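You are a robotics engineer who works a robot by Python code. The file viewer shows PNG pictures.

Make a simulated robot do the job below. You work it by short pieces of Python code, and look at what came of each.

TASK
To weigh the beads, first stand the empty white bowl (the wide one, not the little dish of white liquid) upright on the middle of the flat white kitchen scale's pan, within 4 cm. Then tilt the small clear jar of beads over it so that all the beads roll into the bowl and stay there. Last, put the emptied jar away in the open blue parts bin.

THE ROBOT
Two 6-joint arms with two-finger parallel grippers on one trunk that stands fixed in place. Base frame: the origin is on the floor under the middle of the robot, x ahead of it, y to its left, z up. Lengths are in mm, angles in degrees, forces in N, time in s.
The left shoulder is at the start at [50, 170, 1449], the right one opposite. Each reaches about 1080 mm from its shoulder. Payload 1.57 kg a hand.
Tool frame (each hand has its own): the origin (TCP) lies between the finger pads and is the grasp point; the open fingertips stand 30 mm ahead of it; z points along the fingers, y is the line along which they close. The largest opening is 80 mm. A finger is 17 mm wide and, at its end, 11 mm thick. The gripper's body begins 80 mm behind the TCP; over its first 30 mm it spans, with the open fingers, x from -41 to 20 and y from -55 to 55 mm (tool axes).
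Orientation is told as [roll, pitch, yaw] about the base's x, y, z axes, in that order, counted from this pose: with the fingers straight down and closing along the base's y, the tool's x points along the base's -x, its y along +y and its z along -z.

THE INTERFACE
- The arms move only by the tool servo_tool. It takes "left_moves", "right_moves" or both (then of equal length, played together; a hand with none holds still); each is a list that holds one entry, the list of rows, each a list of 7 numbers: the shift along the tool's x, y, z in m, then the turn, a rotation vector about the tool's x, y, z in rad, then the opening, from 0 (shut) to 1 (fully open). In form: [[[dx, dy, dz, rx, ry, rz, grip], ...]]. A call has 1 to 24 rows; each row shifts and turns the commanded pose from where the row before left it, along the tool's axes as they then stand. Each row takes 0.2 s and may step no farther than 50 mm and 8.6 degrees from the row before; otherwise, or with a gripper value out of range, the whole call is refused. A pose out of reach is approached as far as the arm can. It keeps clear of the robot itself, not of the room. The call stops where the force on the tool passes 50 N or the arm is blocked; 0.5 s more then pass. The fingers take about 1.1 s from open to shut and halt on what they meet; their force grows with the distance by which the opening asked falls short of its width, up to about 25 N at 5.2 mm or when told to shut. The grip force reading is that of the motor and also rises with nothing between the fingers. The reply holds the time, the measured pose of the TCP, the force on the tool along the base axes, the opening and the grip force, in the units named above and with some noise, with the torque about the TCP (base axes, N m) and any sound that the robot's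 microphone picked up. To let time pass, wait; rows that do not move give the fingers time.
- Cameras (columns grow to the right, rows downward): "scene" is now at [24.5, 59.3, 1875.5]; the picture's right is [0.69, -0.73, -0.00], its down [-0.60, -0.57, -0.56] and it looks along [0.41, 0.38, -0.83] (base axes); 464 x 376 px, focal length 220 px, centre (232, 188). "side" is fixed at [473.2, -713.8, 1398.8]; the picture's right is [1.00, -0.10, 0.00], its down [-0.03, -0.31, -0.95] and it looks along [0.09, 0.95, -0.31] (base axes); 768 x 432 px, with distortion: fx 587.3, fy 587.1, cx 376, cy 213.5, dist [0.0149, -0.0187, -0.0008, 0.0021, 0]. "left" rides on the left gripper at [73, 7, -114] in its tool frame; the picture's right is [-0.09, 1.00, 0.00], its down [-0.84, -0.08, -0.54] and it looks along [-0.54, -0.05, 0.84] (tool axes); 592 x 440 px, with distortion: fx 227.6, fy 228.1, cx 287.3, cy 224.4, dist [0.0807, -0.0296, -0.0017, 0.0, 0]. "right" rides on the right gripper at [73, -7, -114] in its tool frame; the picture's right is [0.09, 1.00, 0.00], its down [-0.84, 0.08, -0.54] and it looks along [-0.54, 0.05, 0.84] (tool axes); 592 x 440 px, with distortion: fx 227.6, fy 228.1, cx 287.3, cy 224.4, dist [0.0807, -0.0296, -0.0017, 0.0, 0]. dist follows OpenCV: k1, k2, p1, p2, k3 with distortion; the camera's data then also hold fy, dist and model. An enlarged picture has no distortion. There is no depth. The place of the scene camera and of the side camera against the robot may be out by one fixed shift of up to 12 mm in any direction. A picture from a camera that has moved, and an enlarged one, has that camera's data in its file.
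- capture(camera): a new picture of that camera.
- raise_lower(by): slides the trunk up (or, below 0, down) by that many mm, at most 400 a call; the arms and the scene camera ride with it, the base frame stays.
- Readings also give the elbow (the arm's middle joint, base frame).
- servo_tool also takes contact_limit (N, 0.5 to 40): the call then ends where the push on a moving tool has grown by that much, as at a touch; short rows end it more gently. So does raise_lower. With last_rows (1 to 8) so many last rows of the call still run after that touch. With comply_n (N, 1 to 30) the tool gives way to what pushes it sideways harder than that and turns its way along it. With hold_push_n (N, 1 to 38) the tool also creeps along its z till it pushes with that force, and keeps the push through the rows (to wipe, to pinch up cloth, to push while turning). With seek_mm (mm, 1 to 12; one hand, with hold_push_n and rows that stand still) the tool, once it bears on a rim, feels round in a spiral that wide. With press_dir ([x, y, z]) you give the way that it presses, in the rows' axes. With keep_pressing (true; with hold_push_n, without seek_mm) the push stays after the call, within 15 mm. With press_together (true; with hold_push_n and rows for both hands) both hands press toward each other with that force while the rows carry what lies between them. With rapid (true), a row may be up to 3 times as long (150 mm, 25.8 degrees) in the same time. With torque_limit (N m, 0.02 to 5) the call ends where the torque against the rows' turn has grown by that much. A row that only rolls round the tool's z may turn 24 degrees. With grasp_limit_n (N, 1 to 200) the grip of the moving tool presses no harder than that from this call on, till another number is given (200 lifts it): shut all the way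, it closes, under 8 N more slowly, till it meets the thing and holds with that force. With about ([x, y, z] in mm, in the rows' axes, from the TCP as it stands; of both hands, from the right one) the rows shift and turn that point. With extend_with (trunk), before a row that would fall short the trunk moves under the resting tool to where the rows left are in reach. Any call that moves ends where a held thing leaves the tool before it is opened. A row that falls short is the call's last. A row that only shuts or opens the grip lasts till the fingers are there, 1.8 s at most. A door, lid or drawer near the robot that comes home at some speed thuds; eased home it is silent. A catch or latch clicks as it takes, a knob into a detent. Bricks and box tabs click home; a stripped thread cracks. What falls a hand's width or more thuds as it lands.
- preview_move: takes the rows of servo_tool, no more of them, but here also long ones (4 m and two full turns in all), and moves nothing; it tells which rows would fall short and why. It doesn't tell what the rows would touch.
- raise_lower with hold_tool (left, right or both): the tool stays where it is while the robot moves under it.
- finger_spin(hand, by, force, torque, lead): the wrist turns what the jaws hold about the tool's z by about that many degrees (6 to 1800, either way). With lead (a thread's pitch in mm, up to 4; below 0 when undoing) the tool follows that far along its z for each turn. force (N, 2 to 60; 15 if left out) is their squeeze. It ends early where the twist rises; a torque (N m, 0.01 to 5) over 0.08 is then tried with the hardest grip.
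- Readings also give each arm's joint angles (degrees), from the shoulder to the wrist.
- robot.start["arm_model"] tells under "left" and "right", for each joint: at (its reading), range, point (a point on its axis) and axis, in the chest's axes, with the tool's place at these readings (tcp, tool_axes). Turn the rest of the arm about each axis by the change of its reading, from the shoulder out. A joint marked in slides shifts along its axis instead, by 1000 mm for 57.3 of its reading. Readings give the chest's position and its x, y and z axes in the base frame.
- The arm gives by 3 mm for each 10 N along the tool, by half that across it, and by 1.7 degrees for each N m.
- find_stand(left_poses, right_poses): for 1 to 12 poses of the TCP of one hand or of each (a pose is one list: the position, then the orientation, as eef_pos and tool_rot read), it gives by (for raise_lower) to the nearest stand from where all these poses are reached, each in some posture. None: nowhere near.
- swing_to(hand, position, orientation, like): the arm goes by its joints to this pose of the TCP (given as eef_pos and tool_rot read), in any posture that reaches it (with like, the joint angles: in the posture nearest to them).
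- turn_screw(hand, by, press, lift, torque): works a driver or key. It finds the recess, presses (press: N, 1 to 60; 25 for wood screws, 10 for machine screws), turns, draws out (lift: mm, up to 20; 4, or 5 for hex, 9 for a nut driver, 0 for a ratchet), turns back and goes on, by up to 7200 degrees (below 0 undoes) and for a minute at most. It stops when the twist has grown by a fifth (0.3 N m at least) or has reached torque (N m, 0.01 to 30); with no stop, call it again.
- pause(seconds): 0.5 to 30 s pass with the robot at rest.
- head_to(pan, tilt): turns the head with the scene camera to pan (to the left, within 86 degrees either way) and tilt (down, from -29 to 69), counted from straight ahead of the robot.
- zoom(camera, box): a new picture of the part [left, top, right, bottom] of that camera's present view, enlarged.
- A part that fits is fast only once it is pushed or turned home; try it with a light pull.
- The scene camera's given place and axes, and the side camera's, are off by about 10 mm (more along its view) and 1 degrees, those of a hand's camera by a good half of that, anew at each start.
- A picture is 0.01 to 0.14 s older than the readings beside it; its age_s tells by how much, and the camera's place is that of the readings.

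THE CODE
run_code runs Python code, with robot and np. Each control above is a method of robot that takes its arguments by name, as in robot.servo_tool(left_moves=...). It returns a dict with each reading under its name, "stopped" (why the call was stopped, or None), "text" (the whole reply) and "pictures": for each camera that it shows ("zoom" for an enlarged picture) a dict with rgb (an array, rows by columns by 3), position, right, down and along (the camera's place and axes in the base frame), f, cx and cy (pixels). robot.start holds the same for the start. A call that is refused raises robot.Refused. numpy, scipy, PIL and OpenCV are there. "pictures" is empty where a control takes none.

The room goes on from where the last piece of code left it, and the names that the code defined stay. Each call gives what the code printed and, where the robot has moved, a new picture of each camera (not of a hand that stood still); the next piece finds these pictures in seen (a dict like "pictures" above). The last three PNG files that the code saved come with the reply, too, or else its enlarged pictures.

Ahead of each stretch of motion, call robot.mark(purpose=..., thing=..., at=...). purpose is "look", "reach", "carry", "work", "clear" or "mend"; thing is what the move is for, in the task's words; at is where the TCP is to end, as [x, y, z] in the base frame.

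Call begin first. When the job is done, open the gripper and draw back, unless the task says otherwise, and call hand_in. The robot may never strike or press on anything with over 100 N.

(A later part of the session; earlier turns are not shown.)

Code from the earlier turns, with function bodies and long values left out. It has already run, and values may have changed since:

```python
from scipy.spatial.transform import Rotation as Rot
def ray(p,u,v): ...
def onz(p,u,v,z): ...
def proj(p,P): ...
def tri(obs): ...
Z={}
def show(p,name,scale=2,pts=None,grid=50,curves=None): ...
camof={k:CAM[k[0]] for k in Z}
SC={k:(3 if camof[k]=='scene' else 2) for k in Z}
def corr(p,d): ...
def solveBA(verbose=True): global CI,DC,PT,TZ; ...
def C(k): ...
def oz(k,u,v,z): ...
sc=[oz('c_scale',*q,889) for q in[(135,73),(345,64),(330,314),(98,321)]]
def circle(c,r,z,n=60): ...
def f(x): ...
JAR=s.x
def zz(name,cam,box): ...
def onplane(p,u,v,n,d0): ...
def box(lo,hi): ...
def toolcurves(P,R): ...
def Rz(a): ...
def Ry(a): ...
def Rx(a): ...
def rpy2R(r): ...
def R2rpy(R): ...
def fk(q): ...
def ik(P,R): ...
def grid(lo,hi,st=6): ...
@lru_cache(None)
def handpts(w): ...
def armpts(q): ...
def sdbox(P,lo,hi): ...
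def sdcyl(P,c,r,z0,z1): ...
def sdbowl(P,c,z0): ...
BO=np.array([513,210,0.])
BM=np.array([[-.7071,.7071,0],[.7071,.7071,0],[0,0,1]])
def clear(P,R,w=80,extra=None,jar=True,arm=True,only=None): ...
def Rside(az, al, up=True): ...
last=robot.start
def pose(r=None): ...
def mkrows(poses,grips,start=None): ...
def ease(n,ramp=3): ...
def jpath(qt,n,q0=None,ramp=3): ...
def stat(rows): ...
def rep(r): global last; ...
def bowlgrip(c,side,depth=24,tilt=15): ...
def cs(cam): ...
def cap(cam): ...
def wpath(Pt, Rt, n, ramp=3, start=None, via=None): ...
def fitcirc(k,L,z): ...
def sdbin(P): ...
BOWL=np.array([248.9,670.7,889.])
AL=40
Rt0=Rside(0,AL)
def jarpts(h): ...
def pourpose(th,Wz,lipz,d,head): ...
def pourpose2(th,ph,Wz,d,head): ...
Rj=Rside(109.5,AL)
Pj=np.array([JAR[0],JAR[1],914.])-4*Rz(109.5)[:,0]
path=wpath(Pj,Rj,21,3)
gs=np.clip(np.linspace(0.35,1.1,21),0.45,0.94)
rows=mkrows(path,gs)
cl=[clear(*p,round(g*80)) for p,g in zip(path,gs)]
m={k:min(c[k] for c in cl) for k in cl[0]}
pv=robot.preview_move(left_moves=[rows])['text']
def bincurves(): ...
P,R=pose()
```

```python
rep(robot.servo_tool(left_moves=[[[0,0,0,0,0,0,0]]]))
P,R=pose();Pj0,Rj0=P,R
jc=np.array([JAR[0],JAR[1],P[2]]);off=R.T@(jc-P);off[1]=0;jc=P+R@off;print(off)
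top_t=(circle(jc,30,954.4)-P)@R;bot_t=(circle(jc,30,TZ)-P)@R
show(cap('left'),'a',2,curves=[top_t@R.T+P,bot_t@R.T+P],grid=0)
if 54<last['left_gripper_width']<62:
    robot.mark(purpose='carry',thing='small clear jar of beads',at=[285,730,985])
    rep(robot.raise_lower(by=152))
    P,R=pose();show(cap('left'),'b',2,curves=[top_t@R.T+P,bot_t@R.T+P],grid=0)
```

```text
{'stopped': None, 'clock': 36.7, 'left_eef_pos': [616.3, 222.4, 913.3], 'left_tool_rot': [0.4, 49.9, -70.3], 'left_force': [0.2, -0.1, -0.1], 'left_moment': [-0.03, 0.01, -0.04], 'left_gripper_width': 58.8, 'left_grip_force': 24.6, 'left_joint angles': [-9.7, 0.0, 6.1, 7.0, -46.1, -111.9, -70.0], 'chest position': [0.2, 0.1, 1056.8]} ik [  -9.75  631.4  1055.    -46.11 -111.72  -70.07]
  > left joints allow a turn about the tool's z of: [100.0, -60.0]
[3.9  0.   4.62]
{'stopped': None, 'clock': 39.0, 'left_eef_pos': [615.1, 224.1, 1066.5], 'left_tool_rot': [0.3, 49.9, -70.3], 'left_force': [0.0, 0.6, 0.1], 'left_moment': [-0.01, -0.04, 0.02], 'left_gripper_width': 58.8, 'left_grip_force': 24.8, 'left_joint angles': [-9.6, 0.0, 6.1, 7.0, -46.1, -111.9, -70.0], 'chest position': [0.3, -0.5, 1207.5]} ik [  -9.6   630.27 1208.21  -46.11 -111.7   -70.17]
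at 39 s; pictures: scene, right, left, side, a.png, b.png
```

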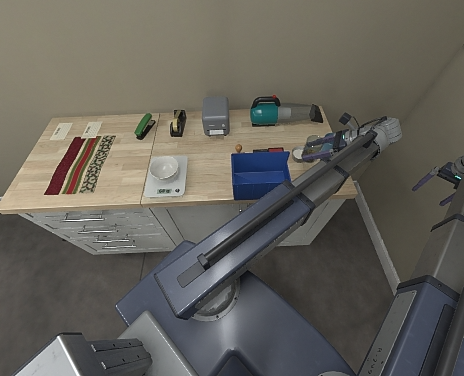

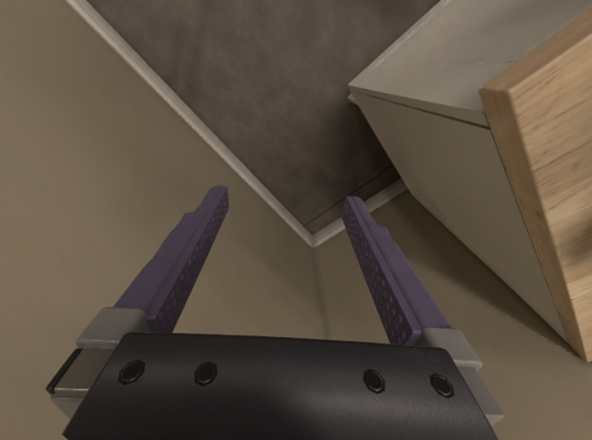

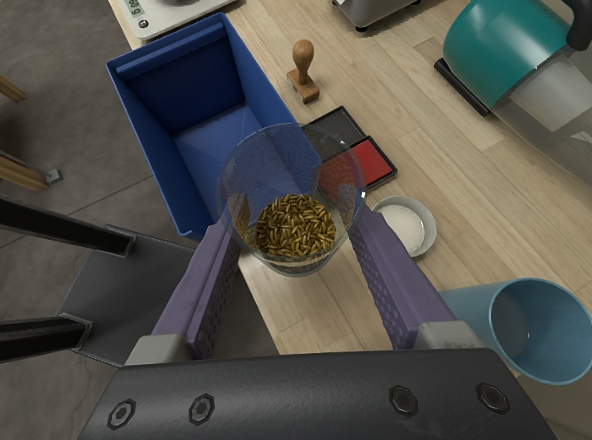

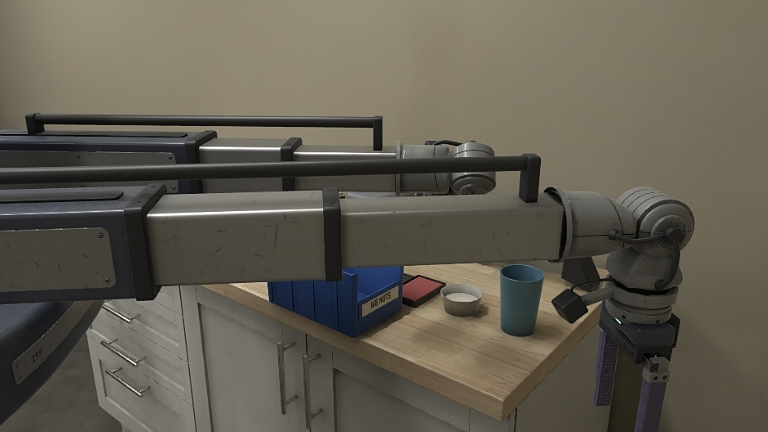

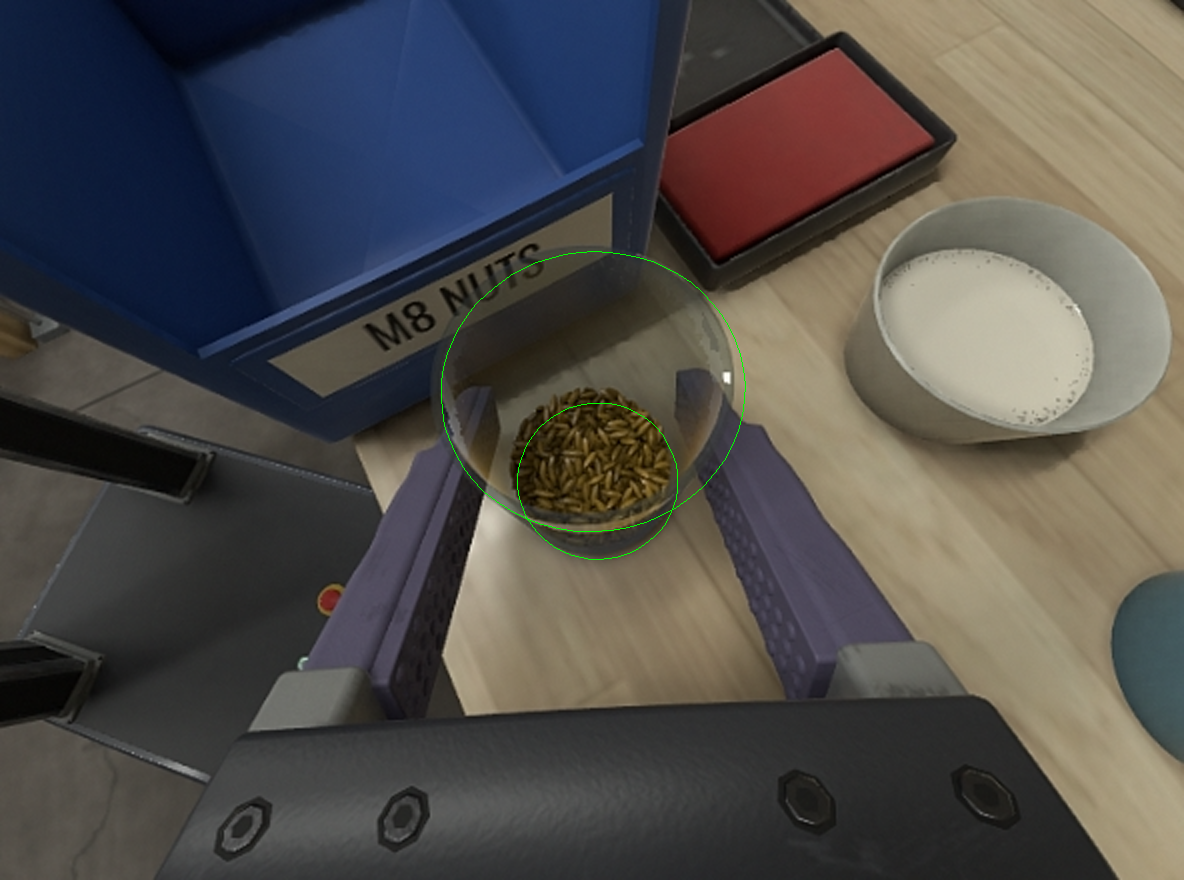

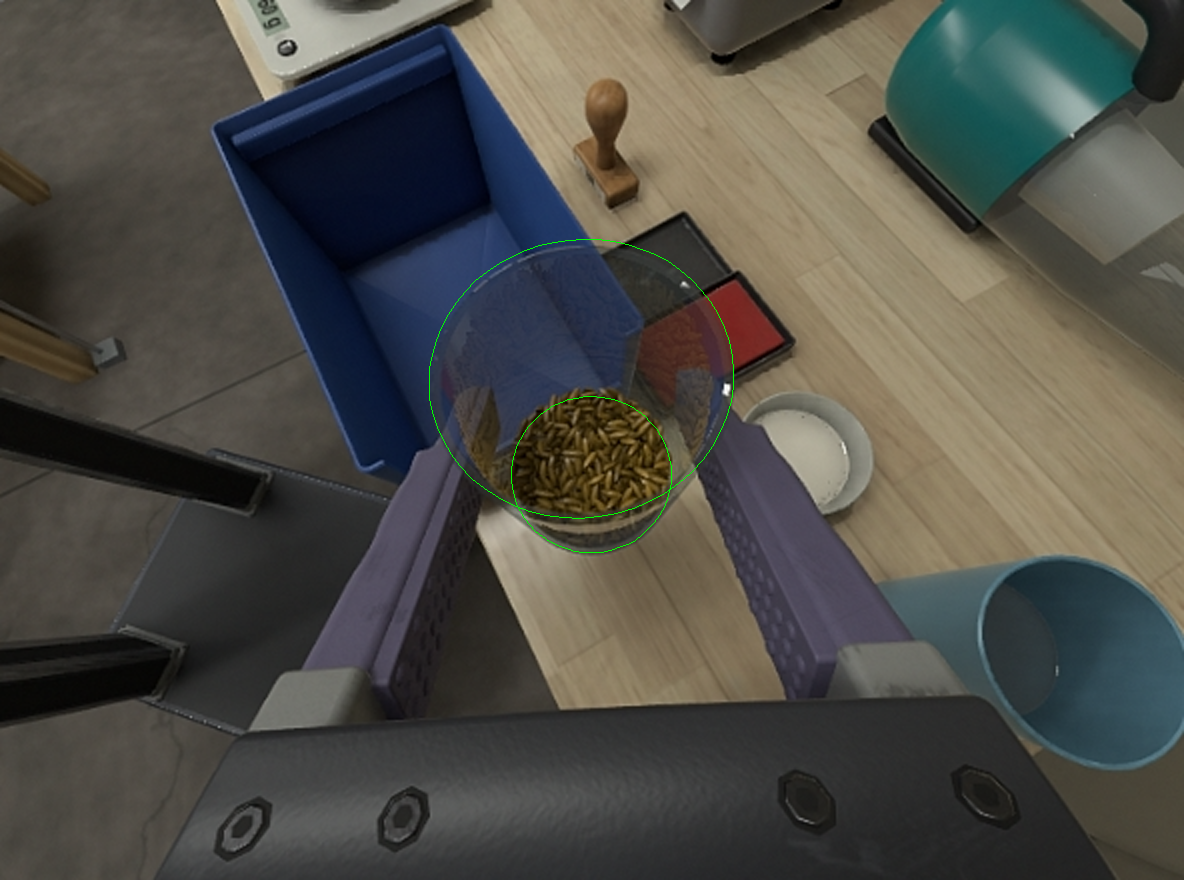

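```python
H=41.0;OFF=4.5;BOWL=np.array([248.0,670.8,889.])
def jarpts(h=None): return np.concatenate([circle([OFF,0],30,z,60) for z in np.linspace(H-84,H,22)])@Rt0
JP=jarpts()
def pourpose2(th,ph,Wz,d,head):
    J=Ry(th)@Rz(-ph);z=(J@Rt0)[:,2];chi=head-np.degrees(np.arctan2(z[1],z[0]));J=Rz(chi)@J;R=J@Rt0
    lip=J@[OFF+30*np.cos(np.radians(ph)),30*np.sin(np.radians(ph)),H]
    P=BOWL-d*Rz(chi)[:,0]-lip;P[2]=Wz+220*R[2,2]
    return P,R,ph,chi,P+lip
from scipy.interpolate import PchipInterpolator
WZ=1048;HEAD=111
PH=PchipInterpolator([45,65,85,100,110,120,130,136],[108,91,75.5,62.5,51,36,17,5])
DD=PchipInterpolator([45,85,110,136],[28,21,17,14])
def pp(th,Wz=WZ): return pourpose2(th,float(PH(th)),Wz,float(DD(th)),HEAD)
for th in(45,55,65,75,85,90,95,100,105,110,115,120,125,130,135):
    P,R,ph,chi,lip=pp(th);c=clear(P,R,59,extra=JP,jar=False)
    print(th,round(ph),round(chi),lip.round(),ik(P,R),{k:c[k] for k in('bin','bowl','scale','back')})
Pc,Rc=pp(45)[:2]
path=wpath(Pc,Rc,20,5,via=[560,345]);rows=mkrows(path,0)
cl=[clear(*p,59,extra=JP,jar=False) for p in path];m={k:min(c[k] for c in cl) for k in cl[0]};print(stat(rows),m,min(ik(*p)[1] for p in path))
print(robot.preview_move(left_moves=[rows])['text'],Pc)
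```

```text
45 108 241 [261. 695. 994.] [  49.56  485.43 1048.    -71.16  -62.74  -54.29] {'bin': 53.7, 'bowl': 10.0, 'scale': 45.2, 'back': 70.4}
55 99 239 [261. 693. 989.] [  49.06  484.6  1048.    -72.56  -63.05  -41.09] {'bin': 50.7, 'bowl': 9.8, 'scale': 51.6, 'back': 69.6}
65 91 239 [261. 692. 981.] [  48.83  482.21 1048.    -73.1   -63.2   -28.03] {'bin': 49.2, 'bowl': 10.3, 'scale': 54.6, 'back': 72.3}
75 83 239 [260. 690. 973.] [  48.81  477.97 1048.    -73.53  -63.17  -15.06] {'bin': 48.7, 'bowl': 11.7, 'scale': 55.8, 'back': 77.8}
85 76 241 [258. 689. 966.] [  48.92  471.98 1048.    -73.9   -63.02   -1.92] {'bin': 49.1, 'bowl': 12.2, 'scale': 57.4, 'back': 84.8}
90 71 243 [257. 689. 963.] [  49.01  468.32 1048.    -74.08  -62.91    4.8 ] {'bin': 49.4, 'bowl': 12.5, 'scale': 57.8, 'back': 88.2}
95 67 244 [256. 688. 960.] [  49.12  464.2  1048.    -74.34  -62.77   11.64] {'bin': 49.8, 'bowl': 13.4, 'scale': 59.1, 'back': 91.6}
100 62 247 [255. 688. 957.] [  49.24  459.68 1048.    -74.54  -62.63   18.71] {'bin': 50.2, 'bowl': 14.9, 'scale': 60.8, 'back': 95.2}
105 57 250 [254. 687. 954.] [  49.4   454.77 1048.    -74.62  -62.47   26.17] {'bin': 50.9, 'bowl': 16.7, 'scale': 62.8, 'back': 99.4}
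110 51 253 [253. 687. 952.] [  49.57  449.43 1048.    -74.73  -62.29   34.09] {'bin': 51.5, 'bowl': 19.6, 'scale': 62.8, 'back': 104.3}
115 44 258 [251. 687. 950.] [  49.71  443.54 1048.    -75.05  -62.11   42.62] {'bin': 52.2, 'bowl': 23.6, 'scale': 58.5, 'back': 110.1}
120 36 264 [250. 686. 951.] [  49.78  437.04 1048.    -75.88  -61.95   51.84] {'bin': 52.9, 'bowl': 30.0, 'scale': 52.5, 'back': 117.0}
125 27 270 [248. 686. 955.] [  49.73  429.94 1048.    -77.48  -61.85   61.88] {'bin': 52.3, 'bowl': 37.4, 'scale': 49.4, 'back': 125.1}
130 17 278 [246. 685. 963.] [  49.46  422.62 1048.    -80.34  -61.88   72.32] {'bin': 51.0, 'bowl': 42.5, 'scale': 50.8, 'back': 131.2}
135 7 286 [244. 684. 976.] [  49.01  415.85 1048.    -84.61  -62.1    82.49] {'bin': 48.0, 'bowl': 42.6, 'scale': 56.7, 'back': 137.0}
(20, np.float64(42.6), np.float64(3.4)) {'bin': 34.5, 'table': 153.3, 'cup': 137.6, 'dish': 134.7, 'bowl': 148.4, 'back': 105.1, 'scale': 187.5} 483.0938732217682
every row is in reach [288.63 736.61 984.83]
at 39 s; pictures: scene, side
```

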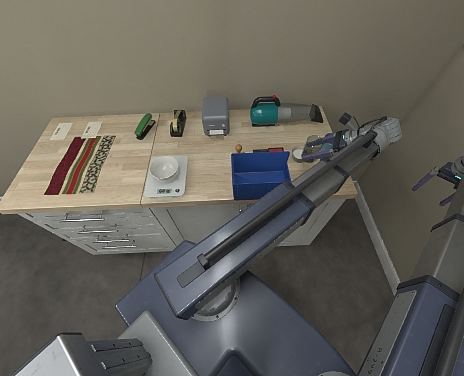

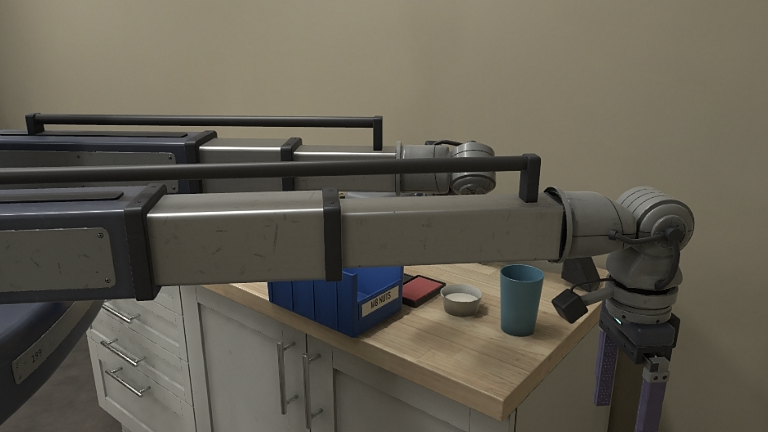

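```python
WZ=1045
def wpath2(Pt,Rt,n,ramp,rs,start=None):
    P,R=start or pose();W0=P-220*R[:,2];W1=np.array(Pt)-220*Rt[:,2];W1[2]=W0[2];rv=Rot.from_matrix(Rt@R.T).as_rotvec();out=[]
    for s,t in zip(ease(n,ramp),rs):
        Rs=Rot.from_rotvec(rv*t).as_matrix()@R;out.append((W0+(W1-W0)*s+220*Rs[:,2],Rs))
    return out
path=wpath2(Pc,Rc,20,5,np.r_[np.zeros(6),ease(14,4)]);rows=mkrows(path,0)
cl=[clear(*p,59,extra=JP,jar=False) for p in path];m={k:min(c[k] for c in cl) for k in cl[0]};print(stat(rows),m,min(ik(*p)[1] for p in path))
pv=robot.preview_move(left_moves=[rows])['text'];print(pv)
if 'every row' in pv and min(m.values())>20:
    rep(robot.servo_tool(left_moves=[rows]))
    if last['stopped'] is None:
        P,R=pose();dz=WZ-ik(P,R)[2];c=clear(P+[0,0,dz],R,59,extra=JP,jar=False);print(dz,c)
        if min(c.values())>4: rep(robot.raise_lower(by=float(dz)))
P,R=pose();cvs=[top_t@R.T+P,bot_t@R.T+P,circle(BOWL,60,938.7)]
show(cap('left'),'a',2,curves=cvs,grid=0)
show(zz('s_p','side',[170,170,330,270]),'b',2,curves=cvs,grid=0)
show(zz('c_p','scene',[120,105,200,180]),'c',3,curves=cvs,grid=0)
```

```text
(20, np.float64(43.1), np.float64(5.1)) {'bin': 28.5, 'table': 153.0, 'cup': 138.1, 'dish': 134.8, 'bowl': 135.2, 'back': 112.4, 'scale': 175.4} 465.0126850178277
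every row is in reach
{'stopped': None, 'clock': 43.9, 'left_eef_pos': [286.6, 735.5, 1144.7], 'left_tool_rot': [67.2, 42.9, 5.0], 'left_force': [-0.2, -0.3, -0.7], 'left_moment': [-0.03, 0.0, 0.0], 'left_gripper_width': 58.8, 'left_grip_force': 24.4, 'left_joint angles': [49.7, 0.0, 2.0, 2.7, -71.2, -62.5, -54.2], 'chest position': [0.4, 0.5, 1208.7]} ik [  49.65  483.06 1207.15  -71.35  -62.6   -54.05]
  > left joints allow a turn about the tool's z of: [110.0, -220.0]
-162.1517940254812 {'bin': 54.3, 'table': 61.6, 'cup': 466.9, 'dish': 357.5, 'bowl': 7.3, 'back': 72.6, 'scale': 43.0}
{'stopped': None, 'clock': 46.3, 'left_eef_pos': [286.9, 737.4, 983.6], 'left_tool_rot': [67.1, 42.9, 4.8], 'left_force': [-0.1, -0.8, 0.4], 'left_moment': [0.0, -0.01, 0.02], 'left_gripper_width': 58.8, 'left_grip_force': 24.7, 'left_joint angles': [49.7, 0.0, 2.0, 2.7, -71.1, -62.5, -54.2], 'chest position': [0.8, -0.1, 1045.6]} ik [  49.8   484.34 1046.31  -71.23  -62.35  -54.21]
at 46 s; pictures: scene, right, left, side, a.png, b.png, c.png
```

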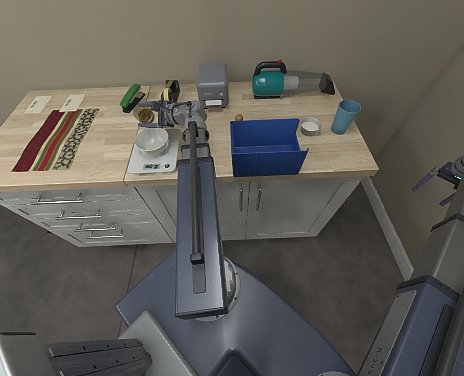

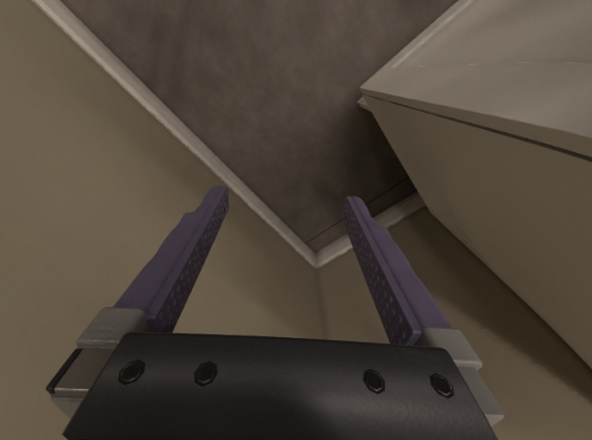

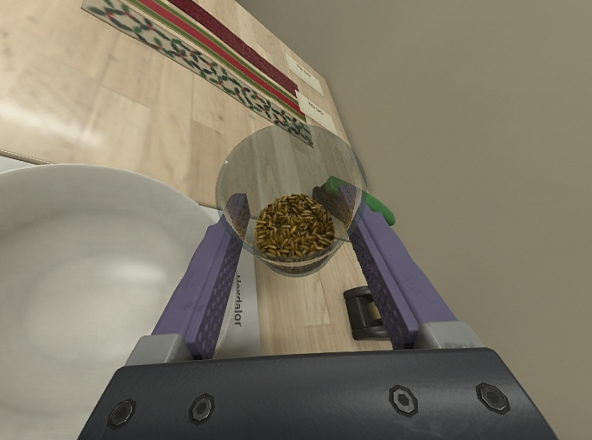

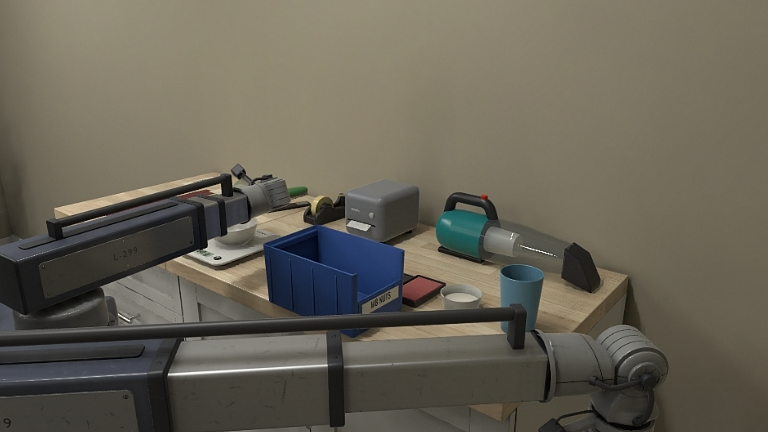

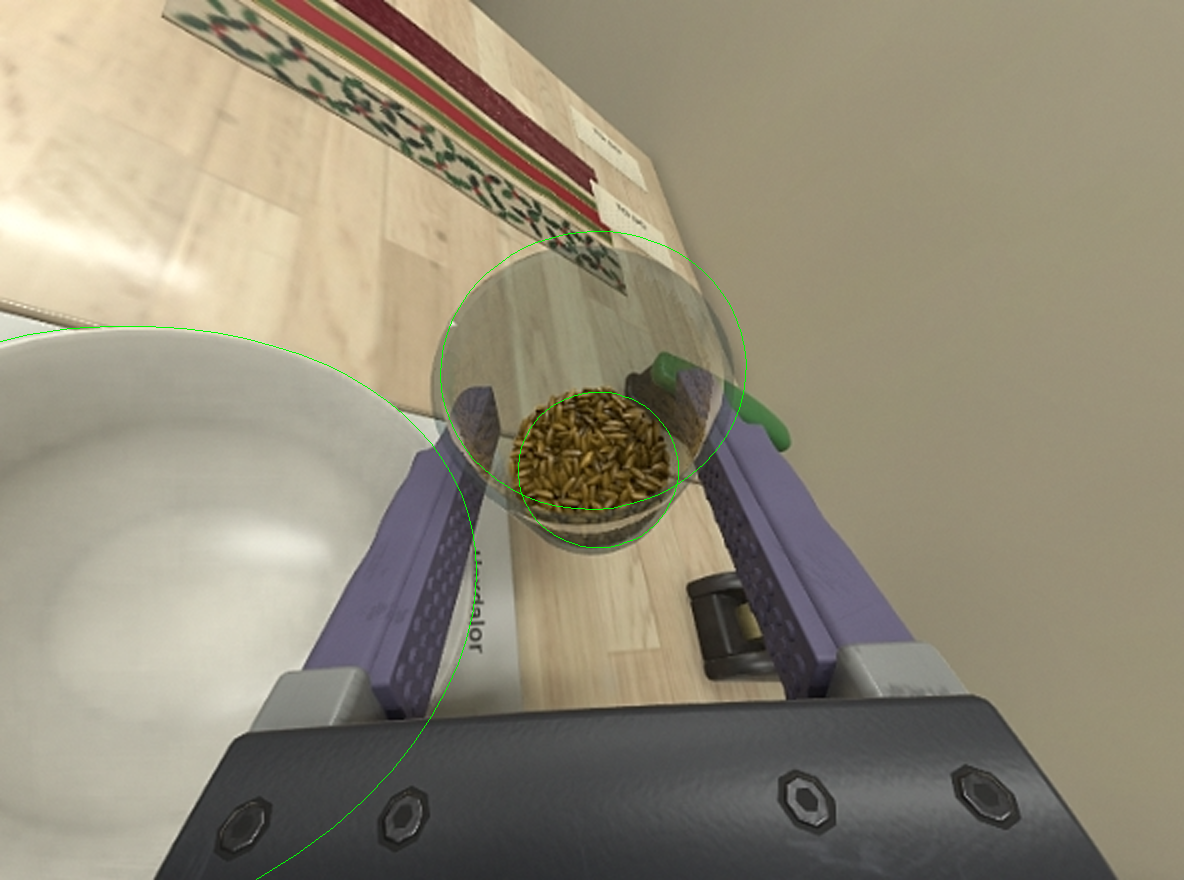

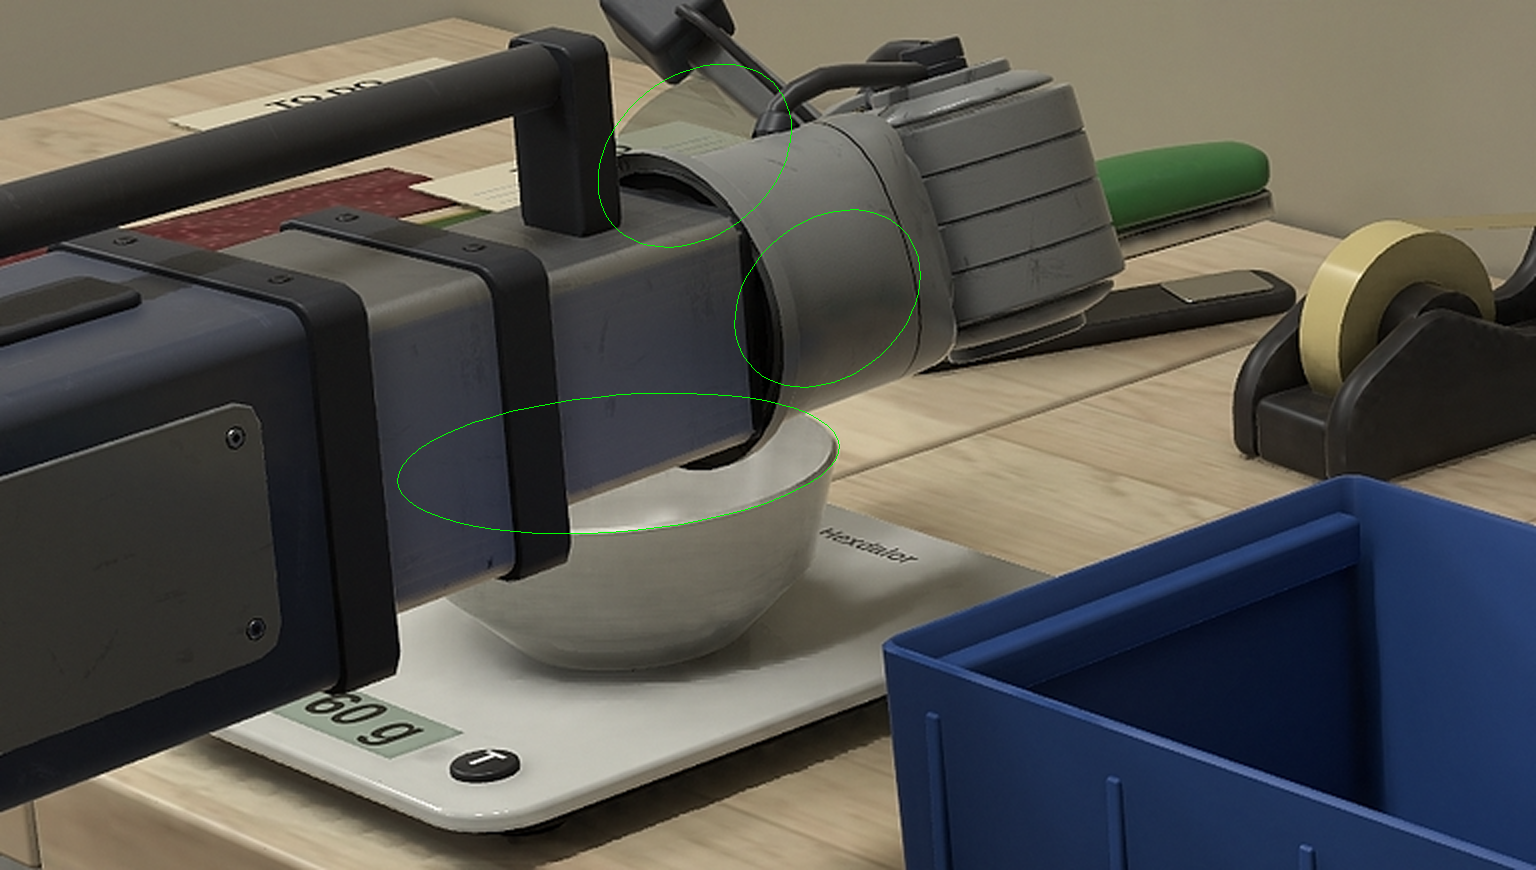

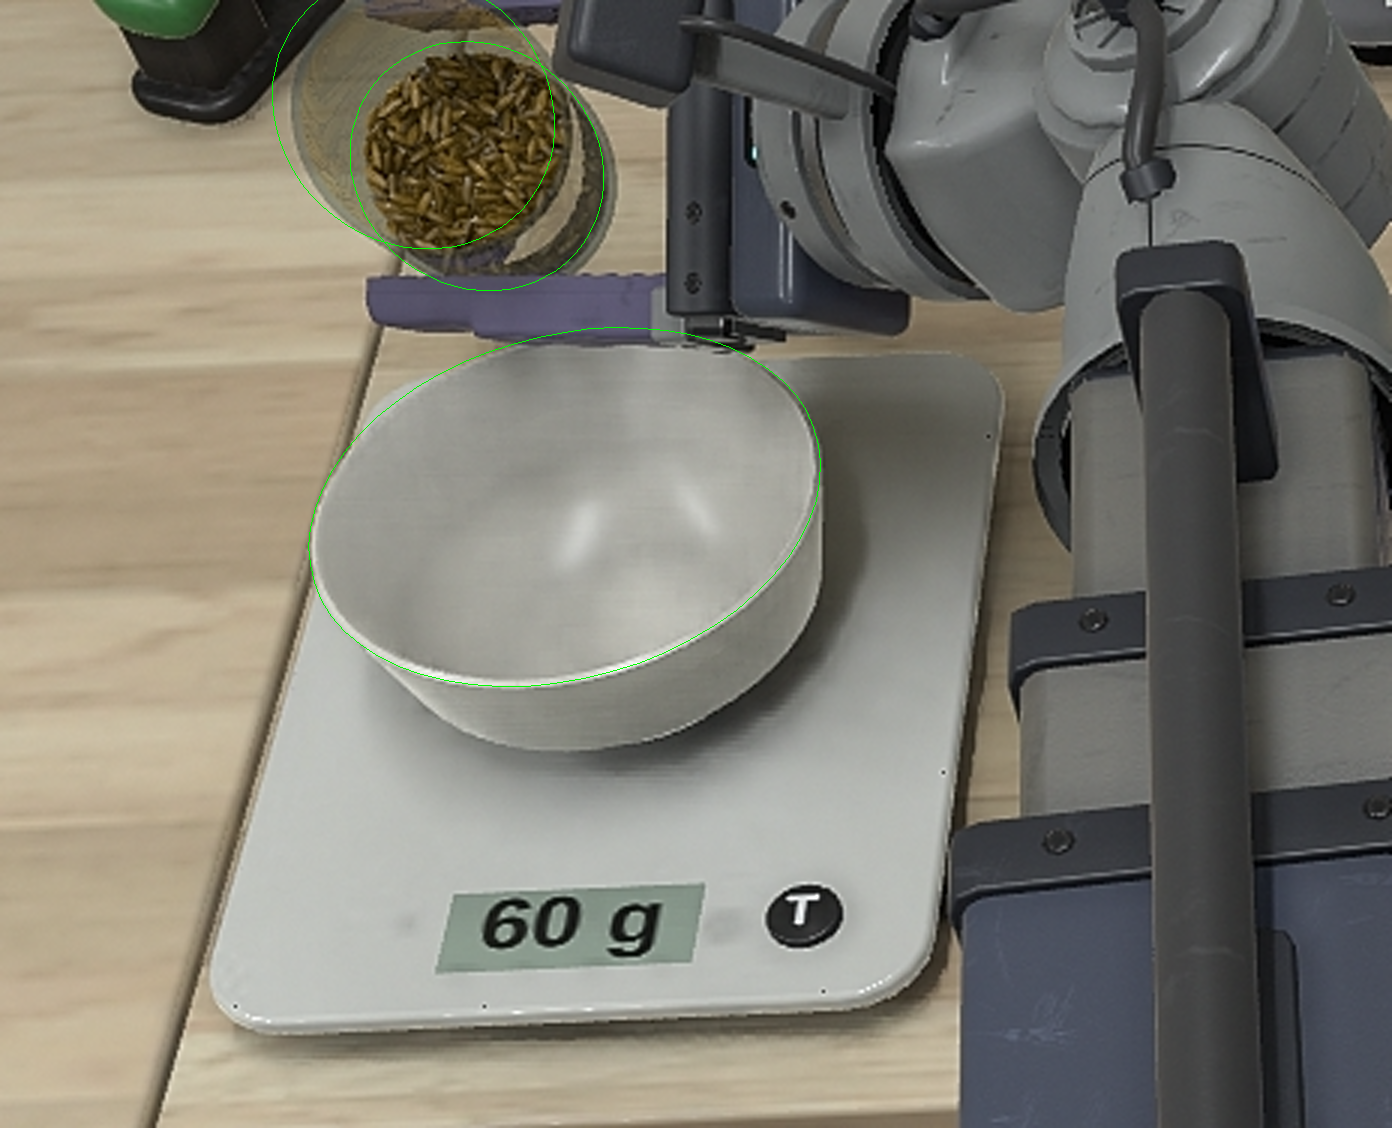

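```python
OFF=3.0;JP=jarpts()
top_t=circle([OFF,0],30,H)@Rt0;bot_t=circle([OFF,0],30,H-84)@Rt0
def tilt():
    P,R=pose();J=R@Rt0.T;T=top_t@R.T+P;lip=T[T[:,2].argmin()];return np.degrees(np.arccos(J[2,2])).round(1),lip,lip[:2]-BOWL[:2]
def pour(ths):
    Wz=ik(*pose())[2];path=[pp(t,Wz)[:2] for t in ths];rows=mkrows(path,0)
    cl=[clear(*p,59,extra=JP,jar=False) for p in path];m={k:min(c[k] for c in cl) for k in cl[0]};print(stat(rows),m)
    pv=robot.preview_move(left_moves=[rows])['text'];print(pv)
    if 'every row' in pv and min(m.values())>4: rep(robot.servo_tool(left_moves=[rows]))
    print(tilt())
def look():
    show(cap('left'),'a',2,grid=0);show(zz('c_p','scene',[115,100,205,180]),'c',3,grid=0)
robot.mark(purpose='work',thing='small clear jar of beads',at=[round(float(x)) for x in pp(128,WZ)[0]])
pour(45+np.cumsum([1.5,3,4,4,4,4,4,4,3.5,3,2.5,2,2,2,1.5,1]))
look()
```

```text
(16, np.float64(1.9), np.float64(5.1)) {'bin': 49.6, 'table': 63.0, 'cup': 460.9, 'dish': 352.1, 'bowl': 8.0, 'back': 69.5, 'scale': 44.3}
every row is in reach
{'stopped': None, 'clock': 49.8, 'left_eef_pos': [277.9, 721.7, 992.3], 'left_tool_rot': [75.4, -12.9, 24.5], 'left_force': [0.3, -0.6, -0.4], 'left_moment': [-0.02, 0.0, 0.02], 'left_gripper_width': 59.5, 'left_grip_force': 25.2, 'left_joint angles': [49.1, 0.0, 1.5, 2.2, -74.1, -62.9, 6.0], 'chest position': [0.9, -0.1, 1045.5]} ik [  49.07  466.49 1046.36  -74.    -63.03    5.9 ]
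  > left joints allow a turn about the tool's z of: [170.0, -160.0]
(np.float64(90.7), array([258.14, 686.21, 960.8 ]), array([10.14, 15.41]))
at 50 s; pictures: scene, left, side, a.png, c.png
```

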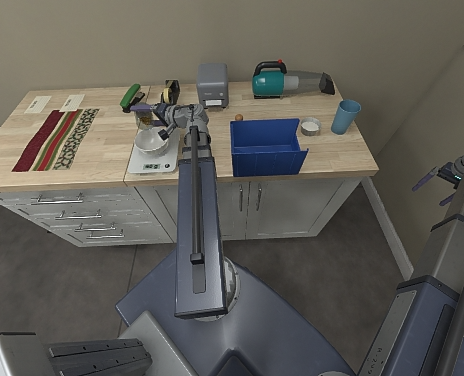

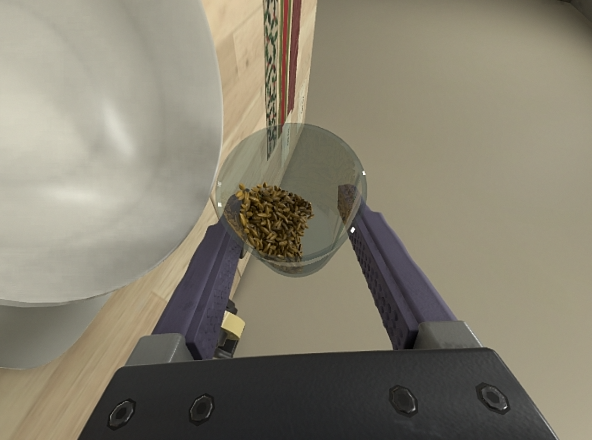

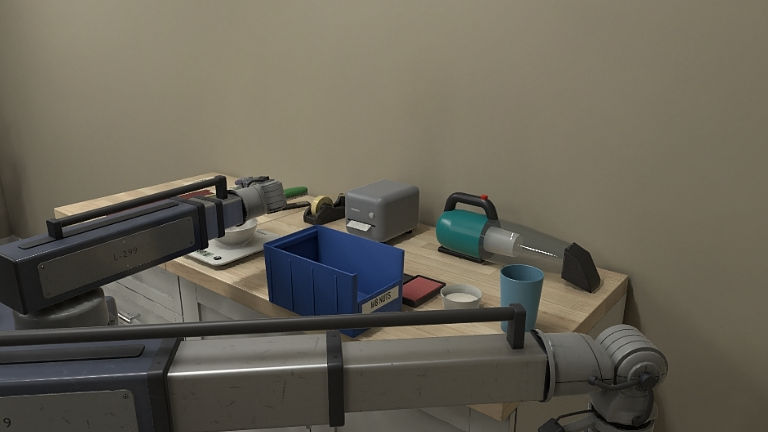

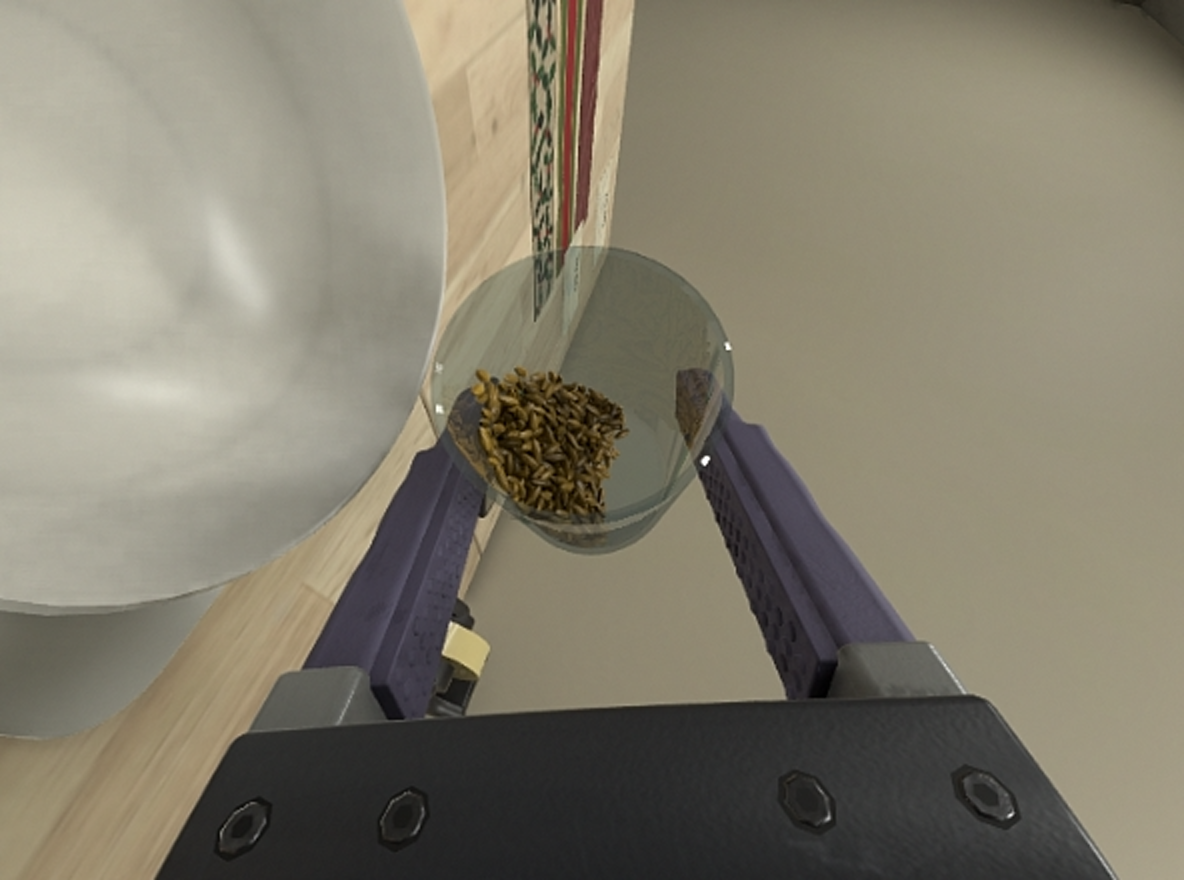

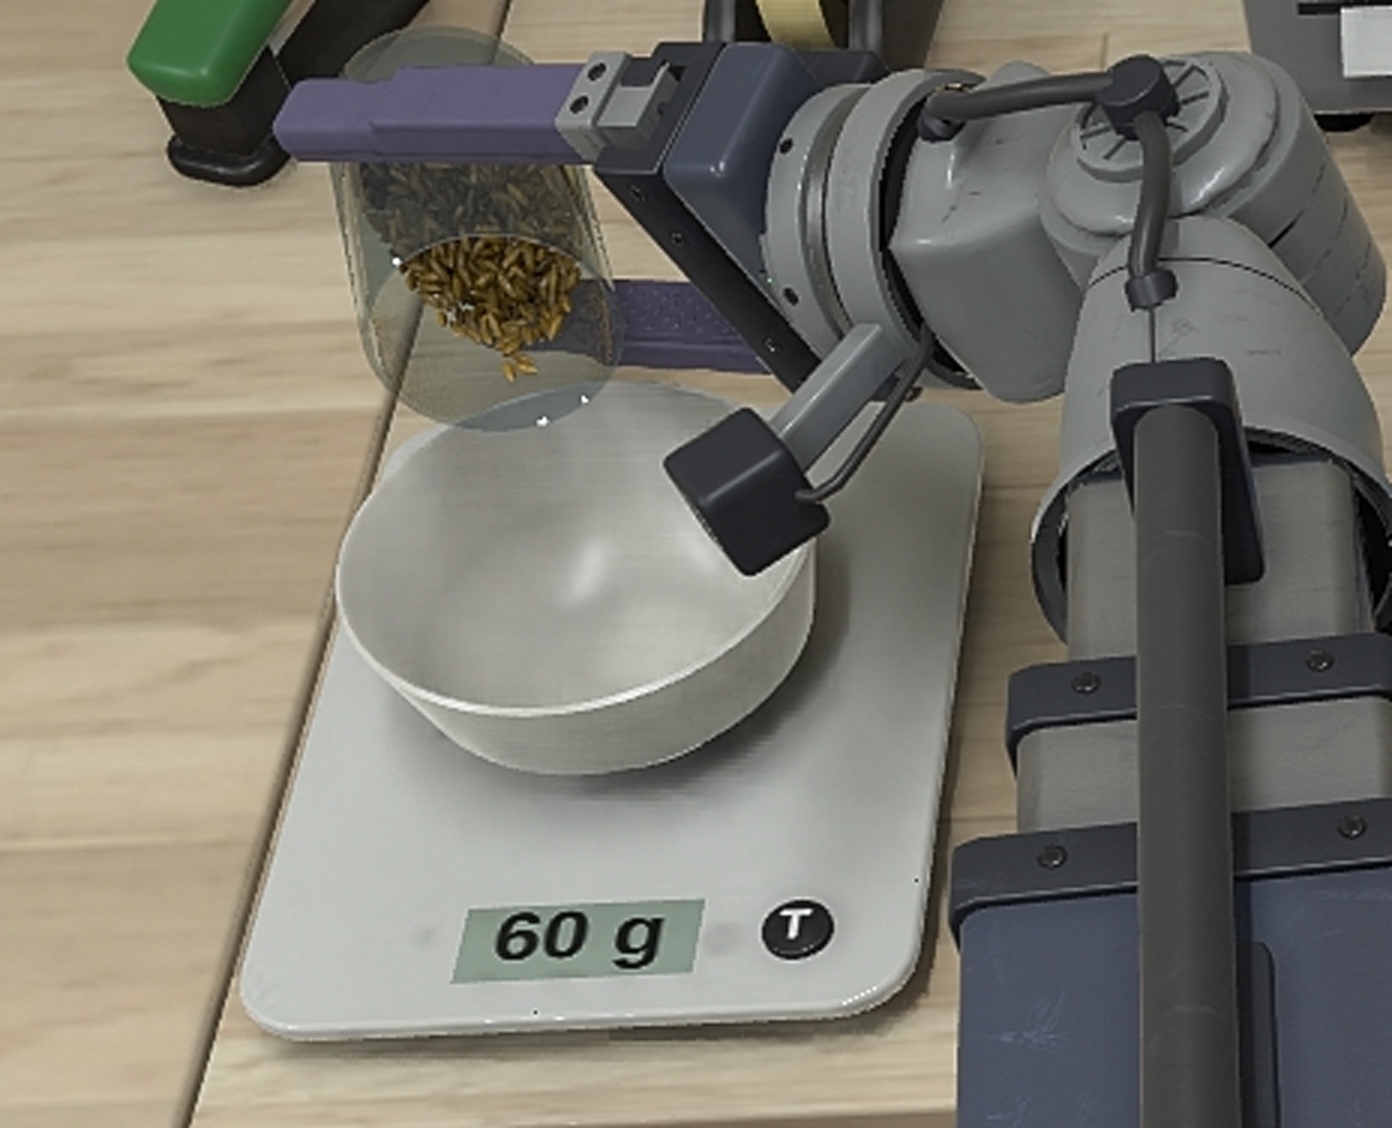

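```python
pour(91+24*ease(18,2))
look()
```

```text
(18, np.float64(1.8), np.float64(2.5)) {'bin': 50.3, 'table': 75.1, 'cup': 463.4, 'dish': 355.0, 'bowl': 11.2, 'back': 89.1, 'scale': 56.5}
every row is in reach
{'stopped': None, 'clock': 54.3, 'left_eef_pos': [258.9, 709.6, 995.8], 'left_tool_rot': [70.3, -48.1, 35.8], 'left_force': [-0.3, -0.3, -0.1], 'left_moment': [0.02, 0.0, 0.01], 'left_gripper_width': 58.7, 'left_grip_force': 25.3, 'left_joint angles': [49.9, 0.0, 0.9, 1.5, -75.2, -61.7, 42.7], 'chest position': [-1.0, 0.7, 1045.9]} ik [  49.84  443.46 1045.33  -75.21  -61.85   42.71]
  > left joints allow a turn about the tool's z of: [210.0, -130.0]
(np.float64(115.2), array([251.24, 687.29, 949.26]), array([ 3.24, 16.49]))
at 55 s; pictures: scene, left, side, a.png, c.png
```

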